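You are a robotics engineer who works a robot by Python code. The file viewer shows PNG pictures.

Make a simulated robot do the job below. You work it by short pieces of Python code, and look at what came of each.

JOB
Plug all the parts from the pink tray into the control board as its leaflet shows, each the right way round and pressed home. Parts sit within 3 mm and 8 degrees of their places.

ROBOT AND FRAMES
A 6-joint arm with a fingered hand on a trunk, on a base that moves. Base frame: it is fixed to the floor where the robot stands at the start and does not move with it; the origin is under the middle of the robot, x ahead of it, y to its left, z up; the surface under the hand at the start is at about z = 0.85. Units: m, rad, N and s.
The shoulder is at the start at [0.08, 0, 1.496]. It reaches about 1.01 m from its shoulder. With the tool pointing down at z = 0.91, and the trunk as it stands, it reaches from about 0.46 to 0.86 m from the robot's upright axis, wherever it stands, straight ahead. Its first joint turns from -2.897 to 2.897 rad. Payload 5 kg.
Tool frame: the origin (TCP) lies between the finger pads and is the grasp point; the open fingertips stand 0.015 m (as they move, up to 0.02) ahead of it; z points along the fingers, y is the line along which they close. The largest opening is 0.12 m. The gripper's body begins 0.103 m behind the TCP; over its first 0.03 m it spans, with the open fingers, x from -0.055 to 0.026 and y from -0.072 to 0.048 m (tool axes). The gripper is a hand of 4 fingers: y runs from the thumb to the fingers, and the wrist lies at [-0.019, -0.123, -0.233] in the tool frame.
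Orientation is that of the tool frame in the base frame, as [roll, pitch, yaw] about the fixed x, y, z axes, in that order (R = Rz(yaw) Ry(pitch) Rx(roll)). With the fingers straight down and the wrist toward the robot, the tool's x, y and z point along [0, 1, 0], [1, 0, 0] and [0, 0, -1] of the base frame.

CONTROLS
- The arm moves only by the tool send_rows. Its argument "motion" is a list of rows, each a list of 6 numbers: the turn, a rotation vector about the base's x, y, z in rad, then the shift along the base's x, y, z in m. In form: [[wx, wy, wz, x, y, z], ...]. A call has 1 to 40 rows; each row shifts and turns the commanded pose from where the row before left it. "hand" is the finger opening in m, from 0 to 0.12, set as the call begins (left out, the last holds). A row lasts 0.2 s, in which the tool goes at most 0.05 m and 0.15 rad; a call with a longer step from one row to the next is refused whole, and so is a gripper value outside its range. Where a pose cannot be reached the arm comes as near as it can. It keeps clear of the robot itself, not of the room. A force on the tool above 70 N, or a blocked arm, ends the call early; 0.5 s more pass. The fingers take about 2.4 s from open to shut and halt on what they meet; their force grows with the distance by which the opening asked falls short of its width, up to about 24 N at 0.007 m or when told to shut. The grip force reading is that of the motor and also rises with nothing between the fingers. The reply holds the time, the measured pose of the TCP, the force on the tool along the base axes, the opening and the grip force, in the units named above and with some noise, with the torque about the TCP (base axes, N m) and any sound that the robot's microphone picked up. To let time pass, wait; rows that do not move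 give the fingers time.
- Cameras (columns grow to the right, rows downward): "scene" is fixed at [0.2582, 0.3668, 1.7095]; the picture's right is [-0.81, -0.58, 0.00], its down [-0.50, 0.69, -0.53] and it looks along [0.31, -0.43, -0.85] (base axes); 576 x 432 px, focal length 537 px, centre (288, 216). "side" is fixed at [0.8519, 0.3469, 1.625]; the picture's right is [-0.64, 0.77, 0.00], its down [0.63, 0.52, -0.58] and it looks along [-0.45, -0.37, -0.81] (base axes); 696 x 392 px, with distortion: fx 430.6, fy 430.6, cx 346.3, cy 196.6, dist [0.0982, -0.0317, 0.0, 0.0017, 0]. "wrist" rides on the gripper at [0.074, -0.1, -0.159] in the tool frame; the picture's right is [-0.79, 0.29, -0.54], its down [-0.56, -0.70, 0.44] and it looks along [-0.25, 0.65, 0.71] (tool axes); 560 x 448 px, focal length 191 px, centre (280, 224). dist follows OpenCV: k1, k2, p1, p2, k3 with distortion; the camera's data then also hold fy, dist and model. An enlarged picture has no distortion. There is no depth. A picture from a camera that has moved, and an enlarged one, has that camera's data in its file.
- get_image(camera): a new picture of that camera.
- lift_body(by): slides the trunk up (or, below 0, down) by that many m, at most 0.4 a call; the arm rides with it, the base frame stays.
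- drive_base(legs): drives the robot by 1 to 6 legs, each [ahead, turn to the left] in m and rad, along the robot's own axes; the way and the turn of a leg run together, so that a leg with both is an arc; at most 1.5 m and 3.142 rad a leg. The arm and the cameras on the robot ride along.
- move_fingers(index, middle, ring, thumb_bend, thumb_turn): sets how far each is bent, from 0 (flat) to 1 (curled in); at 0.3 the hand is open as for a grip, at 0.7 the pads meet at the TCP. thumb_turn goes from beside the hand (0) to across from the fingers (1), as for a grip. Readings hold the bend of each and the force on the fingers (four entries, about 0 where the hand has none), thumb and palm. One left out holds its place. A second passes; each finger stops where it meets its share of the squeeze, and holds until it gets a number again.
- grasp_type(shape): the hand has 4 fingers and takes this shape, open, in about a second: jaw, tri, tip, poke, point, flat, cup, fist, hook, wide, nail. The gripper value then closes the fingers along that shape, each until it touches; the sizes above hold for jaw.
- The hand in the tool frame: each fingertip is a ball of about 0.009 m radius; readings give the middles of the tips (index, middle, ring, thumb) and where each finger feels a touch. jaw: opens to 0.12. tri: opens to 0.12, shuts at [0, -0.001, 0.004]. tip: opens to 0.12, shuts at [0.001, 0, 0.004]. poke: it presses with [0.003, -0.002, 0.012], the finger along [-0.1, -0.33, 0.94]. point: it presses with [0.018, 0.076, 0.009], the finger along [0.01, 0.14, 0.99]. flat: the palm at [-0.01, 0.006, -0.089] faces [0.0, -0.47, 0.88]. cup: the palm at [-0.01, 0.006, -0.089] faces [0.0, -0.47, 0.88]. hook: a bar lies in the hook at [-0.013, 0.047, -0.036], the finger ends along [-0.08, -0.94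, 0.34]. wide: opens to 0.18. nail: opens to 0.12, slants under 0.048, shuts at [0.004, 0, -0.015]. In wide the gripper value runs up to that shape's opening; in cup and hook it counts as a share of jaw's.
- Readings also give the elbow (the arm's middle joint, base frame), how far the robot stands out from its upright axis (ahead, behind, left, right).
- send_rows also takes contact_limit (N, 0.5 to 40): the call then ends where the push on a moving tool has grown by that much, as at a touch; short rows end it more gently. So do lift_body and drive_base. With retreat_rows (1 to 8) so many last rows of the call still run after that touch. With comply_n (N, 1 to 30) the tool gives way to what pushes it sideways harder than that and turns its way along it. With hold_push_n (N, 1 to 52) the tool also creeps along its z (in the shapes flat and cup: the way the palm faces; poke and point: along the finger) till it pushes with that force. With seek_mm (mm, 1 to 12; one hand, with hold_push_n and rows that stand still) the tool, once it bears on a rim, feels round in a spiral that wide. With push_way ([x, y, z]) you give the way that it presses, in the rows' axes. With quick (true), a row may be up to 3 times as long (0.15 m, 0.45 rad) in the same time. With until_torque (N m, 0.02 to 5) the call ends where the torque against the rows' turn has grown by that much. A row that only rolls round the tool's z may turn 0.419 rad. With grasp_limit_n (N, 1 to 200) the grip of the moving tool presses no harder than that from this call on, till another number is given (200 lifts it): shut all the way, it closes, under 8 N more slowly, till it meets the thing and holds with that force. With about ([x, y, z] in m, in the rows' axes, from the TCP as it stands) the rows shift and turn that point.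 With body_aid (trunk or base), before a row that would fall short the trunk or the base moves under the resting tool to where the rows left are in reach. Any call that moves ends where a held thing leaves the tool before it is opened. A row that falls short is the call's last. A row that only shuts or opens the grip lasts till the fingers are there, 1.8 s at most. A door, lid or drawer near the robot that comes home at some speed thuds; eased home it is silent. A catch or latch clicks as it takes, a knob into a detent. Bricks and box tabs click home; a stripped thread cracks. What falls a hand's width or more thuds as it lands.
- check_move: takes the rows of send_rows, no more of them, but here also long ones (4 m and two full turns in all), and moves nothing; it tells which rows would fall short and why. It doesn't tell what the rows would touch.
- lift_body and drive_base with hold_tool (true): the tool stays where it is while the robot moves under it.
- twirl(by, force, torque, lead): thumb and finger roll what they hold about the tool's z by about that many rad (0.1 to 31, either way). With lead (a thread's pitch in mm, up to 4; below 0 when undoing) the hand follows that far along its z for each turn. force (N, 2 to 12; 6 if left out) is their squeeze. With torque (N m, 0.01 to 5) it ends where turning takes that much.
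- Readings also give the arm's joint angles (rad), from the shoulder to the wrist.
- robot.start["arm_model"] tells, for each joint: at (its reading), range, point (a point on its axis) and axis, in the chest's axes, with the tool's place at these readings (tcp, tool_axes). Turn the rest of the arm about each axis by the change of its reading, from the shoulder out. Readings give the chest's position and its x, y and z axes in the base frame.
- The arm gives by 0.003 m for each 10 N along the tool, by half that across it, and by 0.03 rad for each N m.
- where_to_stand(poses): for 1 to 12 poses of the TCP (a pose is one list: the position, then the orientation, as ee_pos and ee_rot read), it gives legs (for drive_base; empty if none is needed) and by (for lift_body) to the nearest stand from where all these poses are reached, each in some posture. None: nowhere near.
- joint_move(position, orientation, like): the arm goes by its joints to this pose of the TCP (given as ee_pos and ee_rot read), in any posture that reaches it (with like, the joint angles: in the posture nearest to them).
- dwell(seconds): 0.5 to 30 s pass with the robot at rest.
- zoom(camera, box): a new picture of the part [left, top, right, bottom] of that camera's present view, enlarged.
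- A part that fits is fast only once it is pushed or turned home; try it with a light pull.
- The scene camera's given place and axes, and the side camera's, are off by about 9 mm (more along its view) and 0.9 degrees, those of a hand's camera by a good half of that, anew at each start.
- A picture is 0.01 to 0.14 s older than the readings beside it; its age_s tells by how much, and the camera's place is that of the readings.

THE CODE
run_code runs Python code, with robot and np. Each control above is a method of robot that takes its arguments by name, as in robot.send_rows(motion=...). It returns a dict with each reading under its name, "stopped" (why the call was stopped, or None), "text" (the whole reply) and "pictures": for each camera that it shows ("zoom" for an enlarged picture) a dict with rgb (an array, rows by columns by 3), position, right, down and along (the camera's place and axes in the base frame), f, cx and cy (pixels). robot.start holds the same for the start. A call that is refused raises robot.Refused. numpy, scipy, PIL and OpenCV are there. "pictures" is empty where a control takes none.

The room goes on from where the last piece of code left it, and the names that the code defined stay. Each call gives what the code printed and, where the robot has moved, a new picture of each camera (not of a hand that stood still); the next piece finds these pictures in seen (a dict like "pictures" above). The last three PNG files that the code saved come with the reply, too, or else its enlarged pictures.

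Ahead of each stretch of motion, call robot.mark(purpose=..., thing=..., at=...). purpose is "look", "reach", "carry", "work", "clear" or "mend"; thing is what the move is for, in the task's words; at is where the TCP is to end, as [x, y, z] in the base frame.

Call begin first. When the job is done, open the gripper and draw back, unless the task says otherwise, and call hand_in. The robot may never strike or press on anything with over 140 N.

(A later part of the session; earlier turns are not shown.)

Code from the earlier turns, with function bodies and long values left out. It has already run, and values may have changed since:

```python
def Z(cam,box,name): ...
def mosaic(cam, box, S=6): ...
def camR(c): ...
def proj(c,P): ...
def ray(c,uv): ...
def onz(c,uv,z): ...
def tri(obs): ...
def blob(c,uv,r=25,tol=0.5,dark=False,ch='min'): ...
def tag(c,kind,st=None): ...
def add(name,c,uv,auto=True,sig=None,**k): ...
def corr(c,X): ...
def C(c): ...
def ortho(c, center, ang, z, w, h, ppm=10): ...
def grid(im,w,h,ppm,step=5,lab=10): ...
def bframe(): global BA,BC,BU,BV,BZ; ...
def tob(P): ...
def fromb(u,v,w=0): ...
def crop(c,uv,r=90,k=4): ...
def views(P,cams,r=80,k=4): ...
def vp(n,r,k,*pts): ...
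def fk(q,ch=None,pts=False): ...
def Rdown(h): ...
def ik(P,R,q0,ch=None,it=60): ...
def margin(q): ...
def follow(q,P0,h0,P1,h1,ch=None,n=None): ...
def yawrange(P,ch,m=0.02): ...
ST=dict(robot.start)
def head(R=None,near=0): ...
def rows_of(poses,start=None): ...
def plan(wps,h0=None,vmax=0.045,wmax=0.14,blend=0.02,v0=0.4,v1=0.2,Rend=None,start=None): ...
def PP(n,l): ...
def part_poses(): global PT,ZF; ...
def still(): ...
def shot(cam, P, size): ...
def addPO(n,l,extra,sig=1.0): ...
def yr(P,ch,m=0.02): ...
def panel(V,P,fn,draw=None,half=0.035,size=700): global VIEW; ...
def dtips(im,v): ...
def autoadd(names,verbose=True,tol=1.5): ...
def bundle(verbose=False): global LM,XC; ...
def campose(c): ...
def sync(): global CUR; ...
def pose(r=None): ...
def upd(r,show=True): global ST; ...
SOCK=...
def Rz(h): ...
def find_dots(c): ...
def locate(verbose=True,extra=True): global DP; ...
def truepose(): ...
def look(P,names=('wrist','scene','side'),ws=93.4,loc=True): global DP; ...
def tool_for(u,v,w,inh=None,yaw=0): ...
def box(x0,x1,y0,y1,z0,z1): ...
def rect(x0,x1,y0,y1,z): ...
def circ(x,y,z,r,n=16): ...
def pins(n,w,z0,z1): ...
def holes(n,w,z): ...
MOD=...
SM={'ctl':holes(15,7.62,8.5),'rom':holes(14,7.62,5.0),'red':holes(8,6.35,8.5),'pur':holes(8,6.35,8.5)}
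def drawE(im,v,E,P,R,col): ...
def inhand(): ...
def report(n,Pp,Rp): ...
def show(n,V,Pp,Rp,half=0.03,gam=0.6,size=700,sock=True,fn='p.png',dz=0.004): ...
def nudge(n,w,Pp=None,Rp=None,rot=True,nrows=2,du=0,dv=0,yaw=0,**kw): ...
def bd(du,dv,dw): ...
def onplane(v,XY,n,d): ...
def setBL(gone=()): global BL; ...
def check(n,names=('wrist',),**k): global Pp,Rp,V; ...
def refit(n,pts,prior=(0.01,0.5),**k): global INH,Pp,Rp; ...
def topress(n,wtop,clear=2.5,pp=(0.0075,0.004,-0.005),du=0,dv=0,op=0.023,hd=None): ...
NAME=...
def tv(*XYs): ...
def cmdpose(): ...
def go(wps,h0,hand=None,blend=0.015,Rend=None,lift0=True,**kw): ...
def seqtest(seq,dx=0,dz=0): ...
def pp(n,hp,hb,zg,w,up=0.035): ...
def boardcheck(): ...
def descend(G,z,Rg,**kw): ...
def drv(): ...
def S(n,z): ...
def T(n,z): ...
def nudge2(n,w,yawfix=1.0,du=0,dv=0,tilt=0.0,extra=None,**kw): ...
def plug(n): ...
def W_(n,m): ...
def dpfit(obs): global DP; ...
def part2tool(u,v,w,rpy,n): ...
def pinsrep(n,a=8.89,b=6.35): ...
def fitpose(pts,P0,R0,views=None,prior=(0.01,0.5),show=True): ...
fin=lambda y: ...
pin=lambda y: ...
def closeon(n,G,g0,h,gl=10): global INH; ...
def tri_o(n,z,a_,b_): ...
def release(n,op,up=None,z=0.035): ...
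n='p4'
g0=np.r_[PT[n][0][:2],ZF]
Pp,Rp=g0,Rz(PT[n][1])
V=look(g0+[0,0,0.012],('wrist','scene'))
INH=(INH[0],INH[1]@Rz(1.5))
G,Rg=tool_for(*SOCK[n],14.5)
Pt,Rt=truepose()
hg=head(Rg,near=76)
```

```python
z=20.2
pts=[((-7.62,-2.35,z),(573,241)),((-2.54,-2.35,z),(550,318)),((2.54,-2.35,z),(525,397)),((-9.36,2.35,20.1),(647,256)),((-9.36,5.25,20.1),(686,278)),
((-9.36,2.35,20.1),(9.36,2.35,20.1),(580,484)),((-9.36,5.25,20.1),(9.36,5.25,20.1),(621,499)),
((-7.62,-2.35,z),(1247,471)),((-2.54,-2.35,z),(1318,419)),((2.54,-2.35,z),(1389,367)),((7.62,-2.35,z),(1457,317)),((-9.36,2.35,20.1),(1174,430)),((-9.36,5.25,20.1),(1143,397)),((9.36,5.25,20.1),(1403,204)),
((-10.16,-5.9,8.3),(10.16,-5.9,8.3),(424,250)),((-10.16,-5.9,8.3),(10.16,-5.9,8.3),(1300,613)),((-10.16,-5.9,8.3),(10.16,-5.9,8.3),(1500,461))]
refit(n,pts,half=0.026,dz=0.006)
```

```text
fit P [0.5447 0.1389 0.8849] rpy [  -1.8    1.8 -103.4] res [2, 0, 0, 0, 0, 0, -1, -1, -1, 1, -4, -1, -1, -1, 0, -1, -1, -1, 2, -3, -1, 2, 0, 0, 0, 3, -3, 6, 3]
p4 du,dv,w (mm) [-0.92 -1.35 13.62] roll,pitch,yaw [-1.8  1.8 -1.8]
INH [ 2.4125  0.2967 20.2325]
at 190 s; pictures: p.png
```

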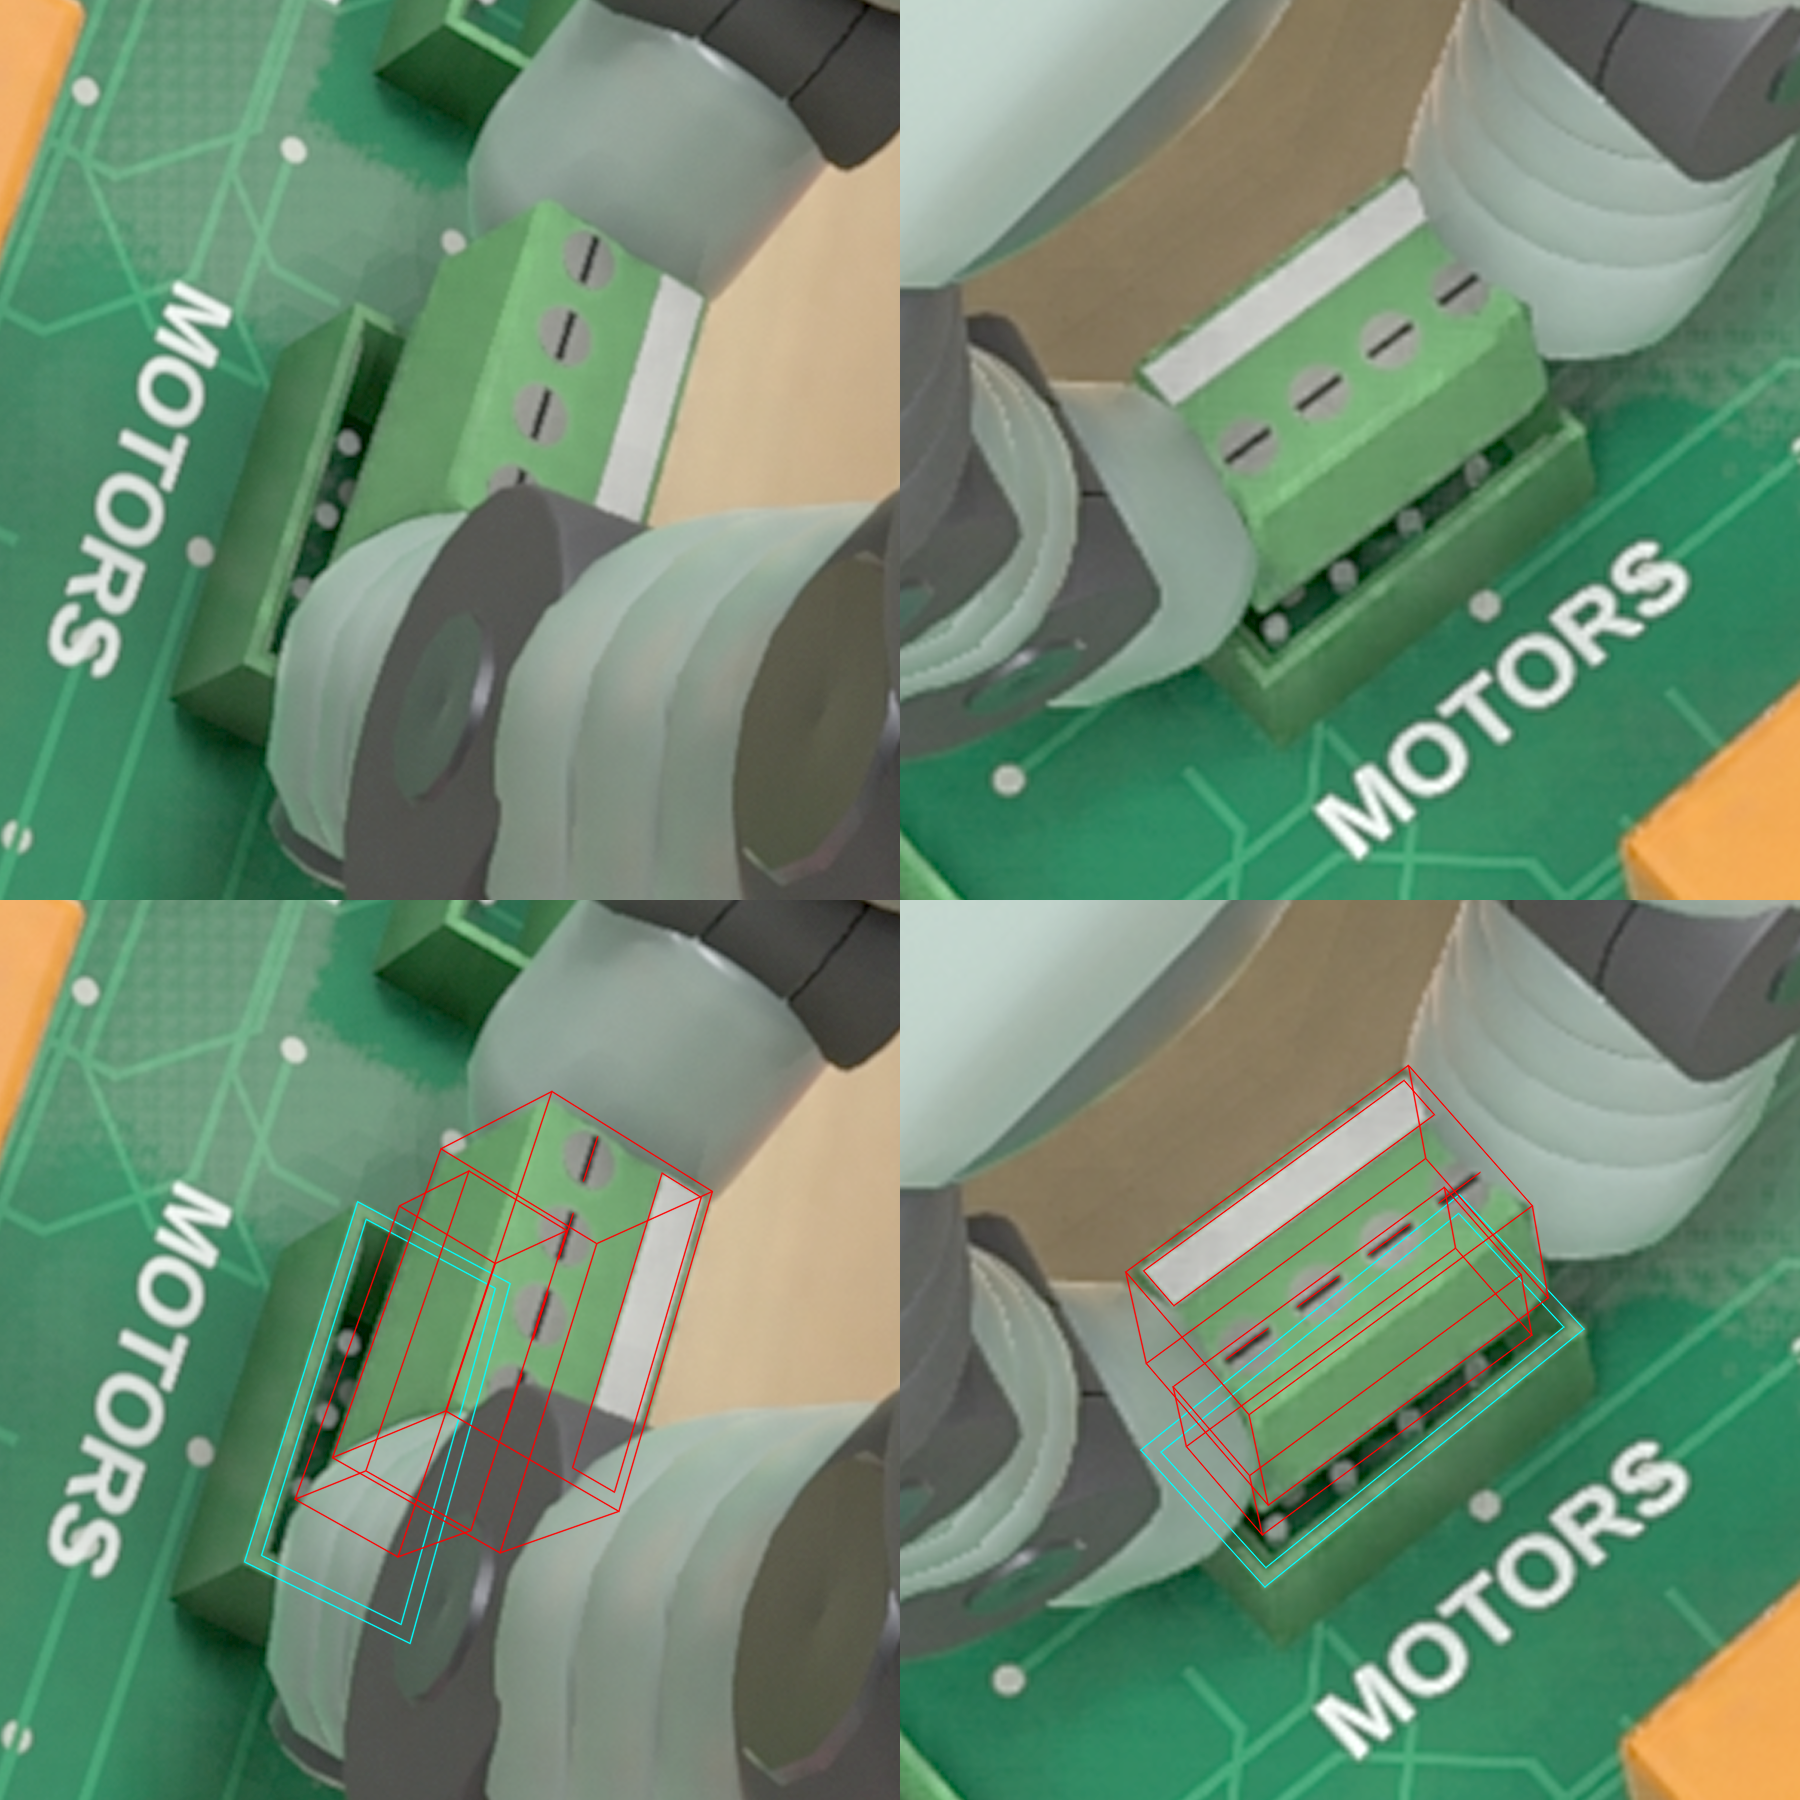

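```python
robot.mark(purpose='work',thing=NAME[n],at=tool_for(*SOCK[n],2)[0].tolist())
nudge2(n,11.0,du=-0.2,dv=-0.45,extra=[bd(0,0,-3),bd(0,0,-3),bd(0,0,-2.5)],contact_limit=5)
check(n,('wrist','scene'),half=0.026,dz=0.010)
```

```text
nudge [ 0.76 -0.82 -2.62] [-0.   -0.    1.77]
t 191.8 P [0.5484 0.1376 0.8986] ee-P [-2.7  1.1  2.1] head 75.28 tilt [-0.07  0.1 ] F [-0.7, 0.9, 2.0] M [0.03, 0.01, -0.03] open 0.0123 grip 9.7 ff [10.9, 0.1, 0.0, 0.0, 10.5, 0.0] stopped stopped in row 5: the force on the tool changed by as much as was asked; the commanded pose now lies on the row's line, as far along as the tool got ['touch: [[0.0005, 0.0089, 0.0046], -, -, [0.0016, -0.0106, 0.0043]]', "stopped in row 5: the force on the tool changed by as much as was asked; the commanded pose now lies on the row's line, as far along as the tool got"]
locate n 20 median px 0.18 bad 1 dpose [-1.8 -0.1  1.  -0.2 -0.8  0.5]
p4 du,dv,w (mm) [-0.02 -0.01  7.62] roll,pitch,yaw [-1.8  1.9 -0.5]
at 192 s; pictures: scene, wrist, side, p.png
```

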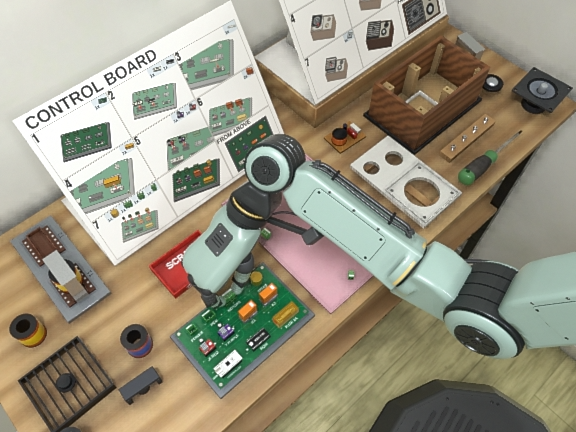

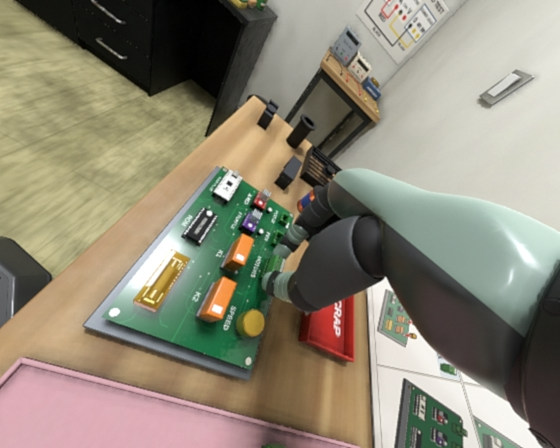

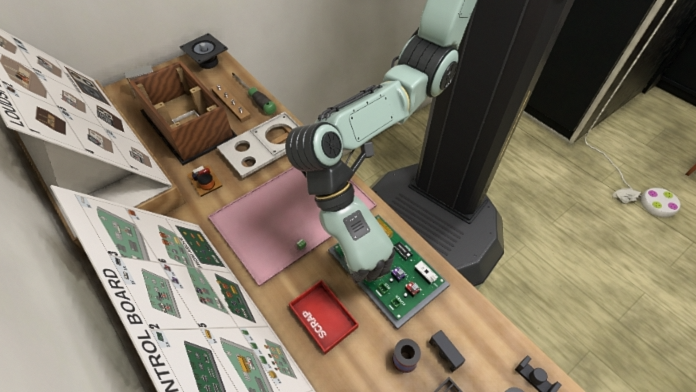

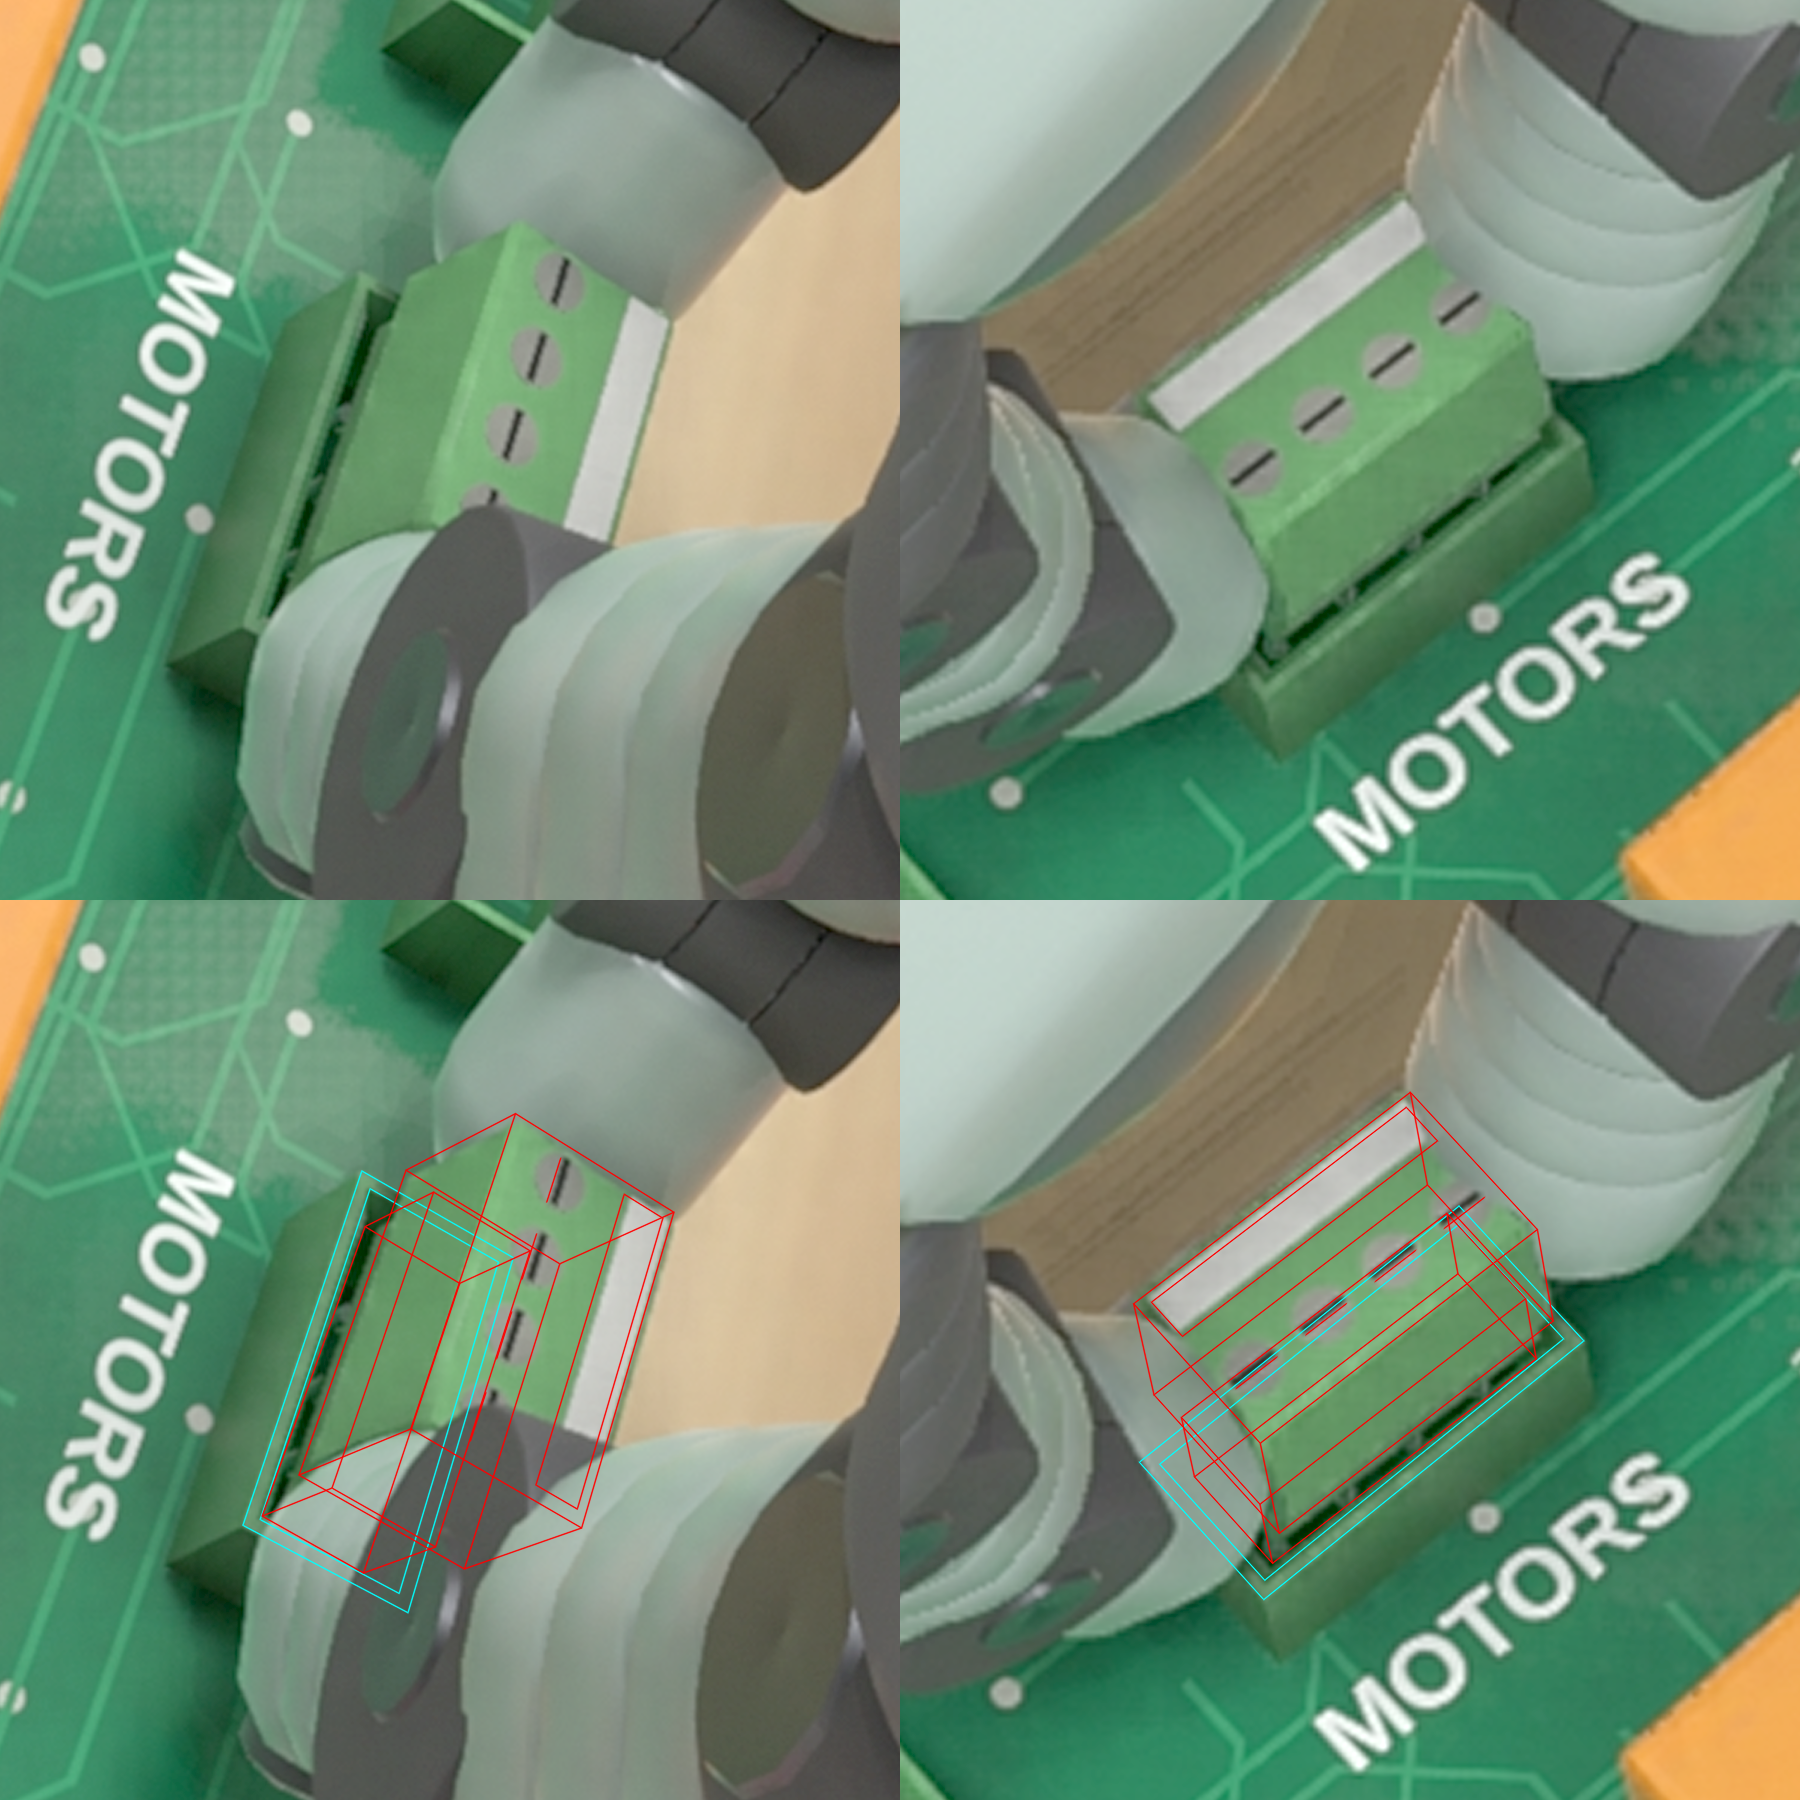

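```python
z=20.2
pts=[((-7.62,-2.35,z),(560,283)),((-2.54,-2.35,z),(537,358)),((2.54,-2.35,z),(513,436)),((-9.36,2.35,20.1),(630,296)),((-9.36,5.25,20.1),(668,320)),
((-9.36,2.35,20.1),(9.36,2.35,20.1),(565,524)),((-9.36,5.25,20.1),(9.36,5.25,20.1),(607,540)),
((-7.62,-2.35,z),(1252,468)),((-2.54,-2.35,z),(1322,414)),((2.54,-2.35,z),(1392,360)),((7.62,-2.35,z),(1459,309)),((-9.36,2.35,20.1),(1181,429)),((-9.36,5.25,20.1),(1149,396)),((9.36,5.25,20.1),(1403,199)),
((-10.16,-5.9,8.3),(10.16,-5.9,8.3),(402,290)),((-10.16,-5.9,8.3),(10.16,-5.9,8.3),(322,520))]
refit(n,pts,half=0.017,dz=0.004)
print([robot.get_image(camera='side').keys()])
print(MOD[n][:3], SM[n])
```

```text
fit P [0.5455 0.1374 0.8793] rpy [  -3.4    0.9 -102.2] res [1, -1, 0, -1, 0, 0, 0, 1, -1, 1, -2, -2, 1, -1, 0, -1, 0, -1, 2, -4, -2, 2, -1, 2, 0, 2, 2, 3]
p4 du,dv,w (mm) [ 0.35 -0.25  7.97] roll,pitch,yaw [-3.4  0.9 -0.6]
INH [ 2.6352 -0.0855 19.8809]
[dict_keys(['stopped', 'text', 'taken', 'pictures'])]
[((-10.16, -5.9, 8), (10.16, -5.9, 8)), ((10.16, -5.9, 8), (10.16, 5.9, 8)), ((10.16, 5.9, 8), (-10.16, 5.9, 8))] [((-12.06, -5.8, 10), (12.06, -5.8, 10)), ((12.06, -5.8, 10), (12.06, 5.8, 10)), ((12.06, 5.8, 10), (-12.06, 5.8, 10)), ((-12.06, 5.8, 10), (-12.06, -5.8, 10)), ((-11.26, -4.9, 10), (11.26, -4.9, 10)), ((11.26, -4.9, 10), (11.26, 4.9, 10)), ((11.26, 4.9, 10), (-11.26, 4.9, 10)), ((-11.26, 4.9, 10), (-11.26, -4.9, 10))]
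at 192 s; pictures: p.png
```

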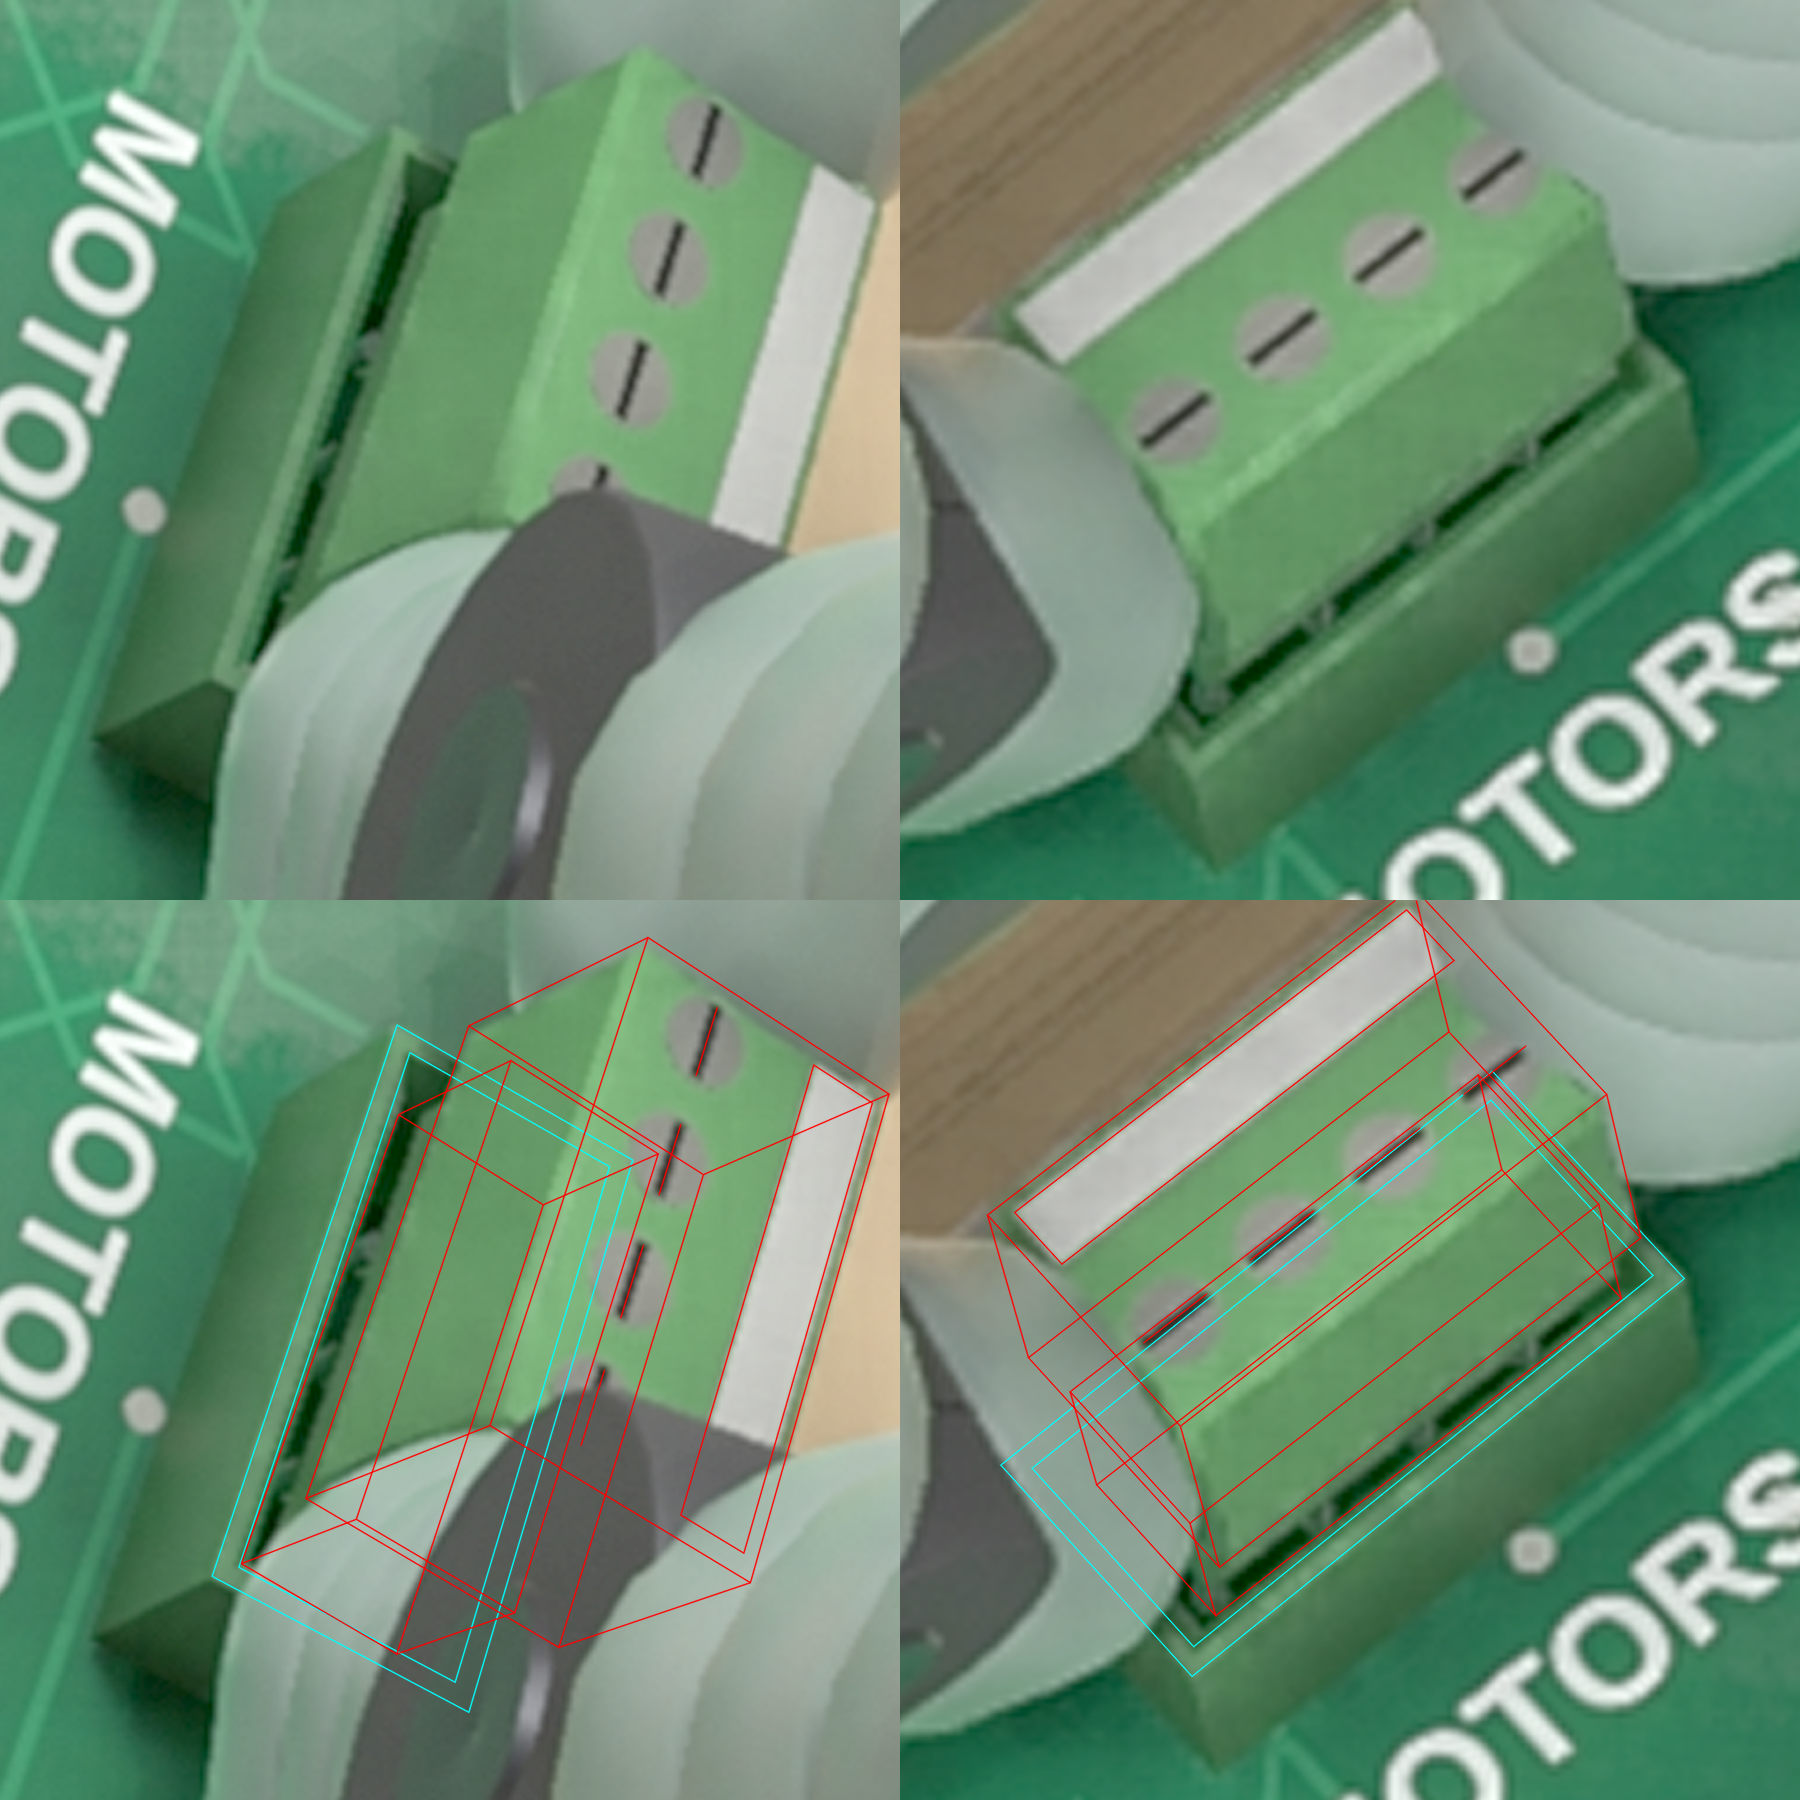

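```python
upd(robot.send_rows(motion=[bd(-0.4,-0.9,-0.3),bd(0,-0.1,-2),bd(0,0,-2.5),bd(0,0,-2.5)],contact_limit=6))
check(n,('wrist','scene'),half=0.02,dz=0.010)
```

```text
t 193.2 P [0.5476 0.138  0.8978] ee-P [-0.3 -1.1  0.7] head 75.33 tilt [-0.09  0.03] F [0.5, -0.1, 1.0] M [-0.02, 0.0, 0.02] open 0.0124 grip 9.6 ff [10.8, 0.1, 0.0, 0.0, 11.0, 0.0] stopped stopped in row 4: the force on the tool changed by as much as was asked; the commanded pose now lies on the row's line, as far along as the tool got ['touch: [[0.0016, 0.0094, 0.0047], -, -, [0.0, -0.0112, 0.0045]]', "stopped in row 4: the force on the tool changed by as much as was asked; the commanded pose now lies on the row's line, as far along as the tool got"]
locate n 21 median px 0.23 bad 1 dpose [-1.4 -0.3  0.3 -0.1 -0.8  0.4]
p4 du,dv,w (mm) [ 0.08 -0.88  6.98] roll,pitch,yaw [-3.4  0.8 -0.6]
at 193 s; pictures: scene, wrist, side, p.png
```

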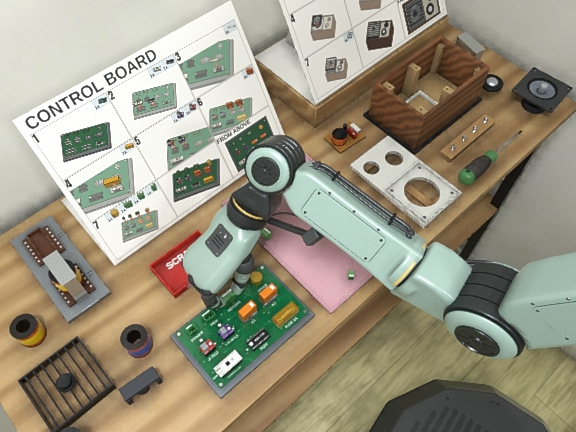

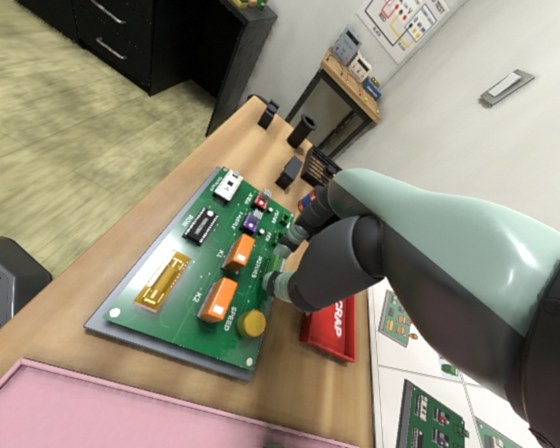

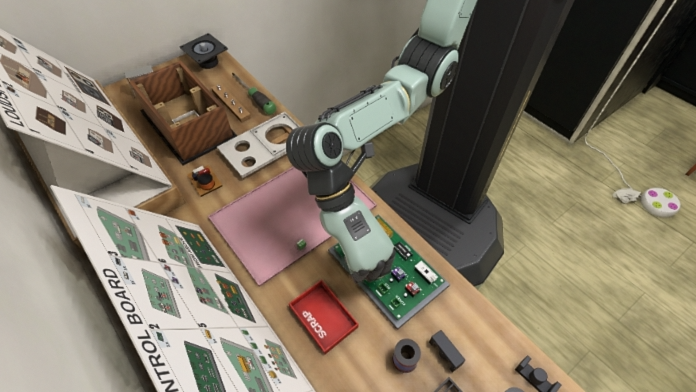

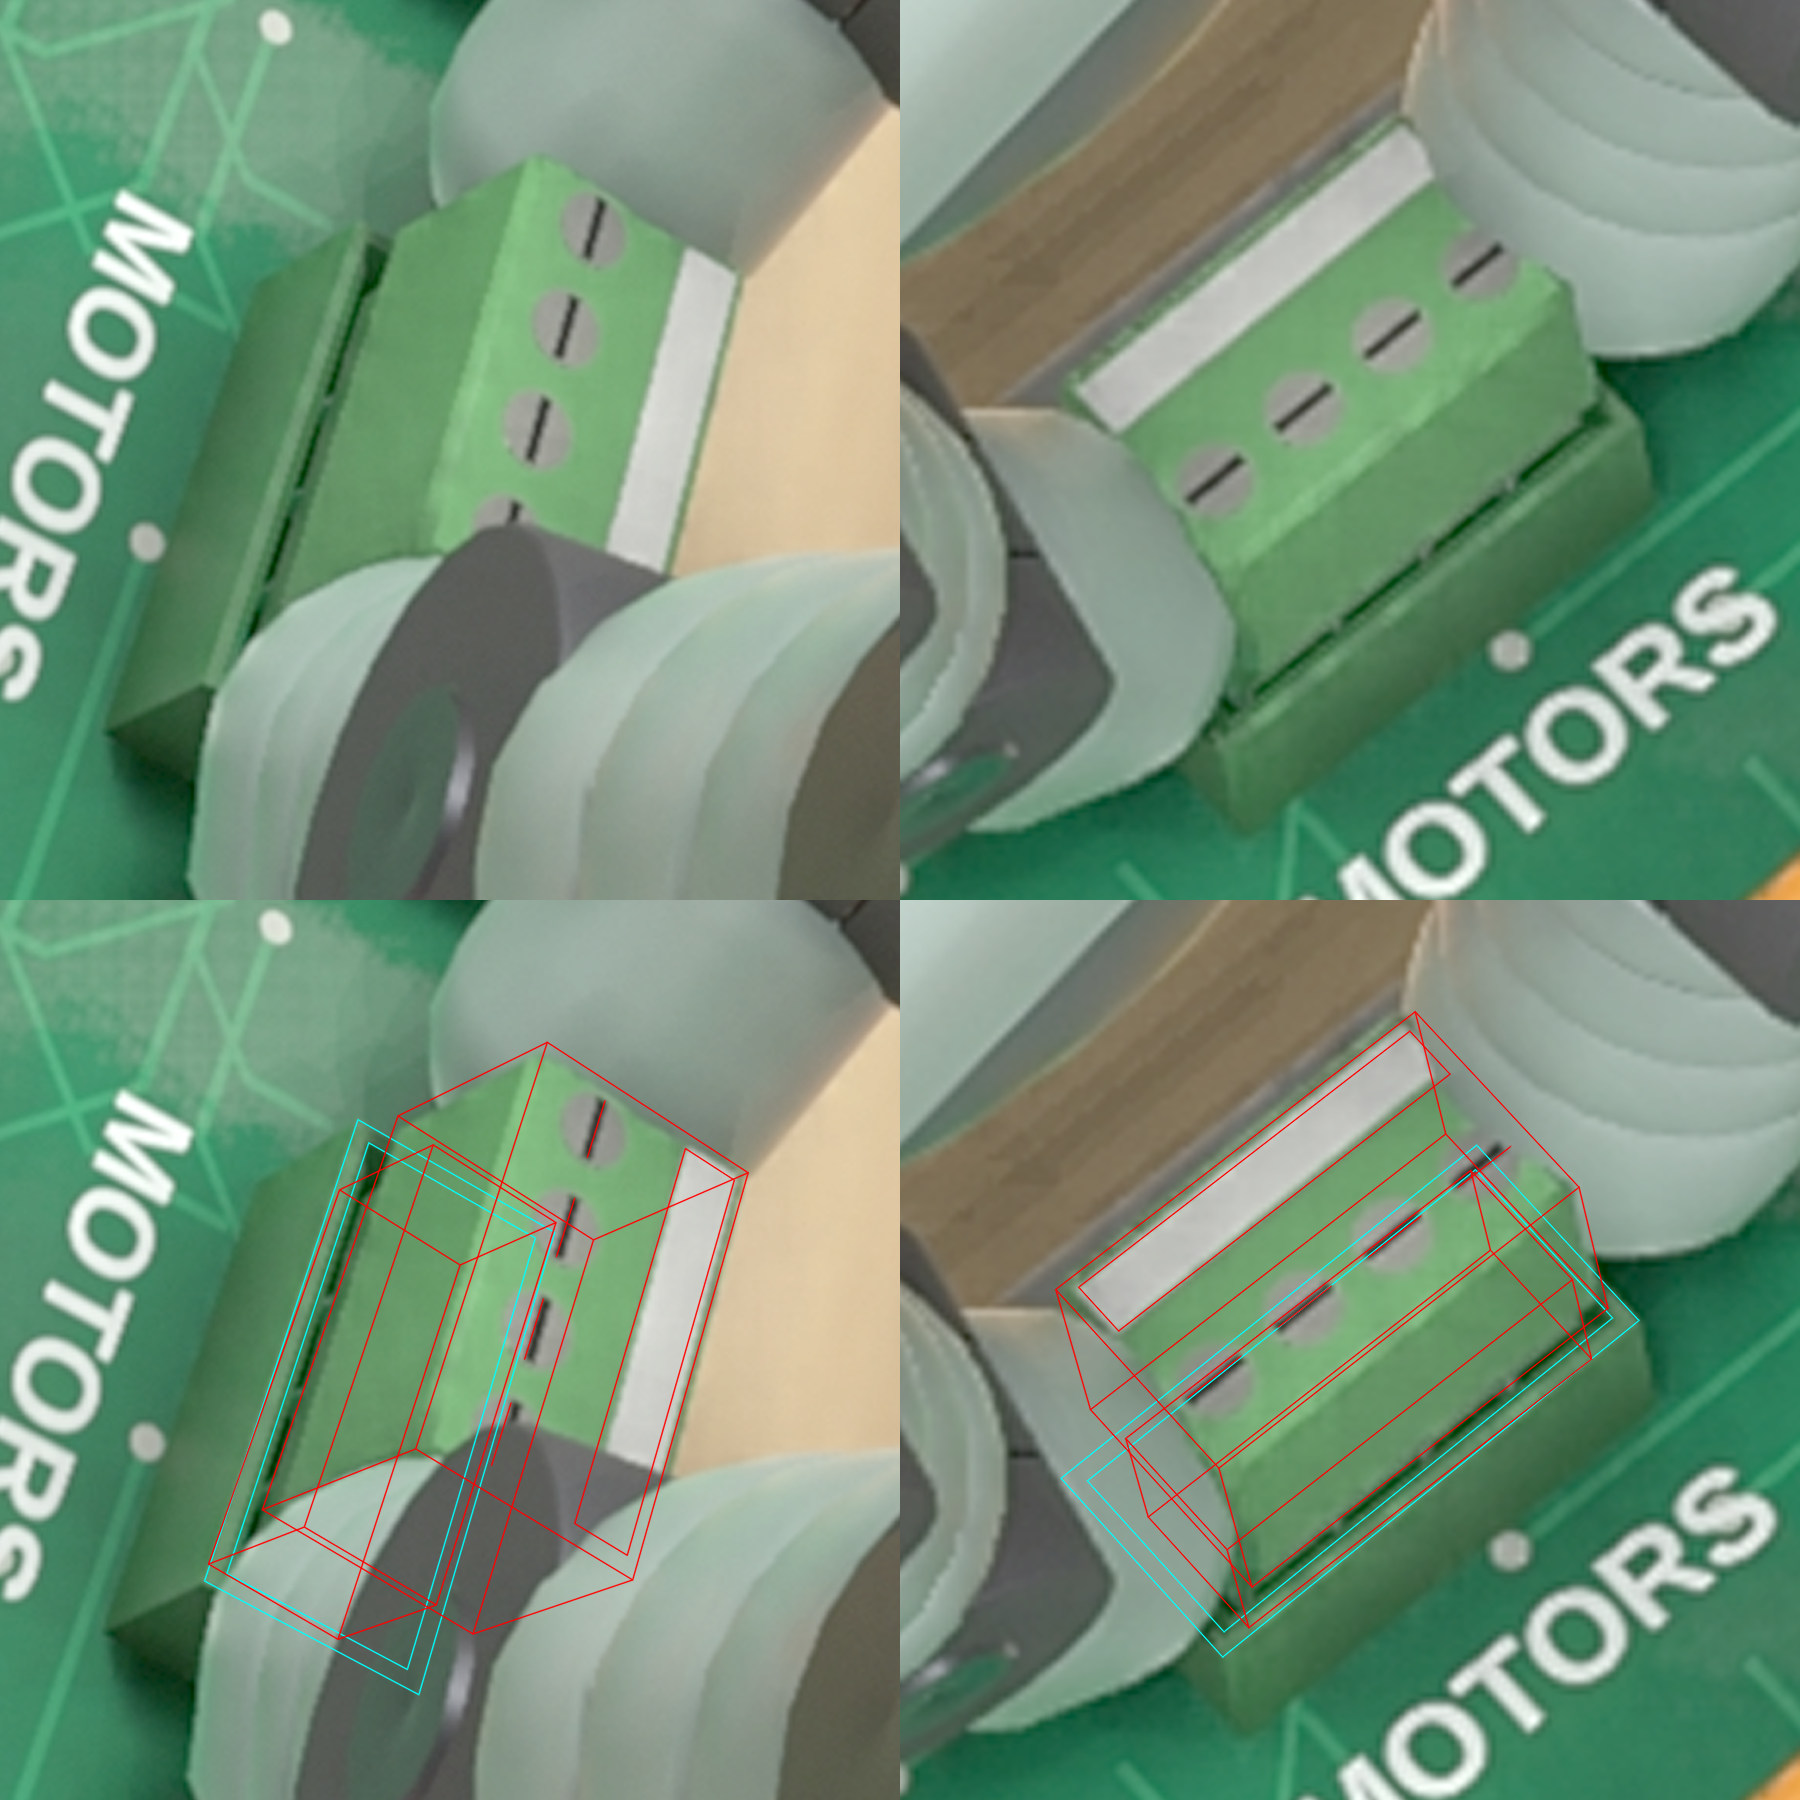

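```python
upd(robot.send_rows(motion=[bd(0,0,-2.5),bd(0,0,-2.5),bd(0,0,-2.5),bd(0,0,-2.0),bd(0,0,-1.5)],contact_limit=15,grasp_limit_n=15,hand=0.0))
check(n,('wrist','scene'),half=0.02,dz=0.010)
```

```text
t 194.4 P [0.5469 0.1381 0.8944] ee-P [0.4 0.7 1.1] head 75.39 tilt [0.2  0.08] F [-0.3, -0.2, 14.2] M [-0.02, 0.05, -0.01] open 0.0147 grip 14.6 ff [17.2, 0.0, 0.0, 0.0, 17.5, 0.0] stopped None ['touch: [[0.0007, 0.0085, 0.0058], -, -, [0.0005, -0.0104, 0.0026]]']
locate n 20 median px 0.20 bad 1 dpose [ 0.  -0.6 -0.1  0.8 -0.5  0.2]
p4 du,dv,w (mm) [-0.28 -0.8   3.43] roll,pitch,yaw [-3.1  1.  -0.5]
at 194 s; pictures: scene, wrist, side, p.png
```

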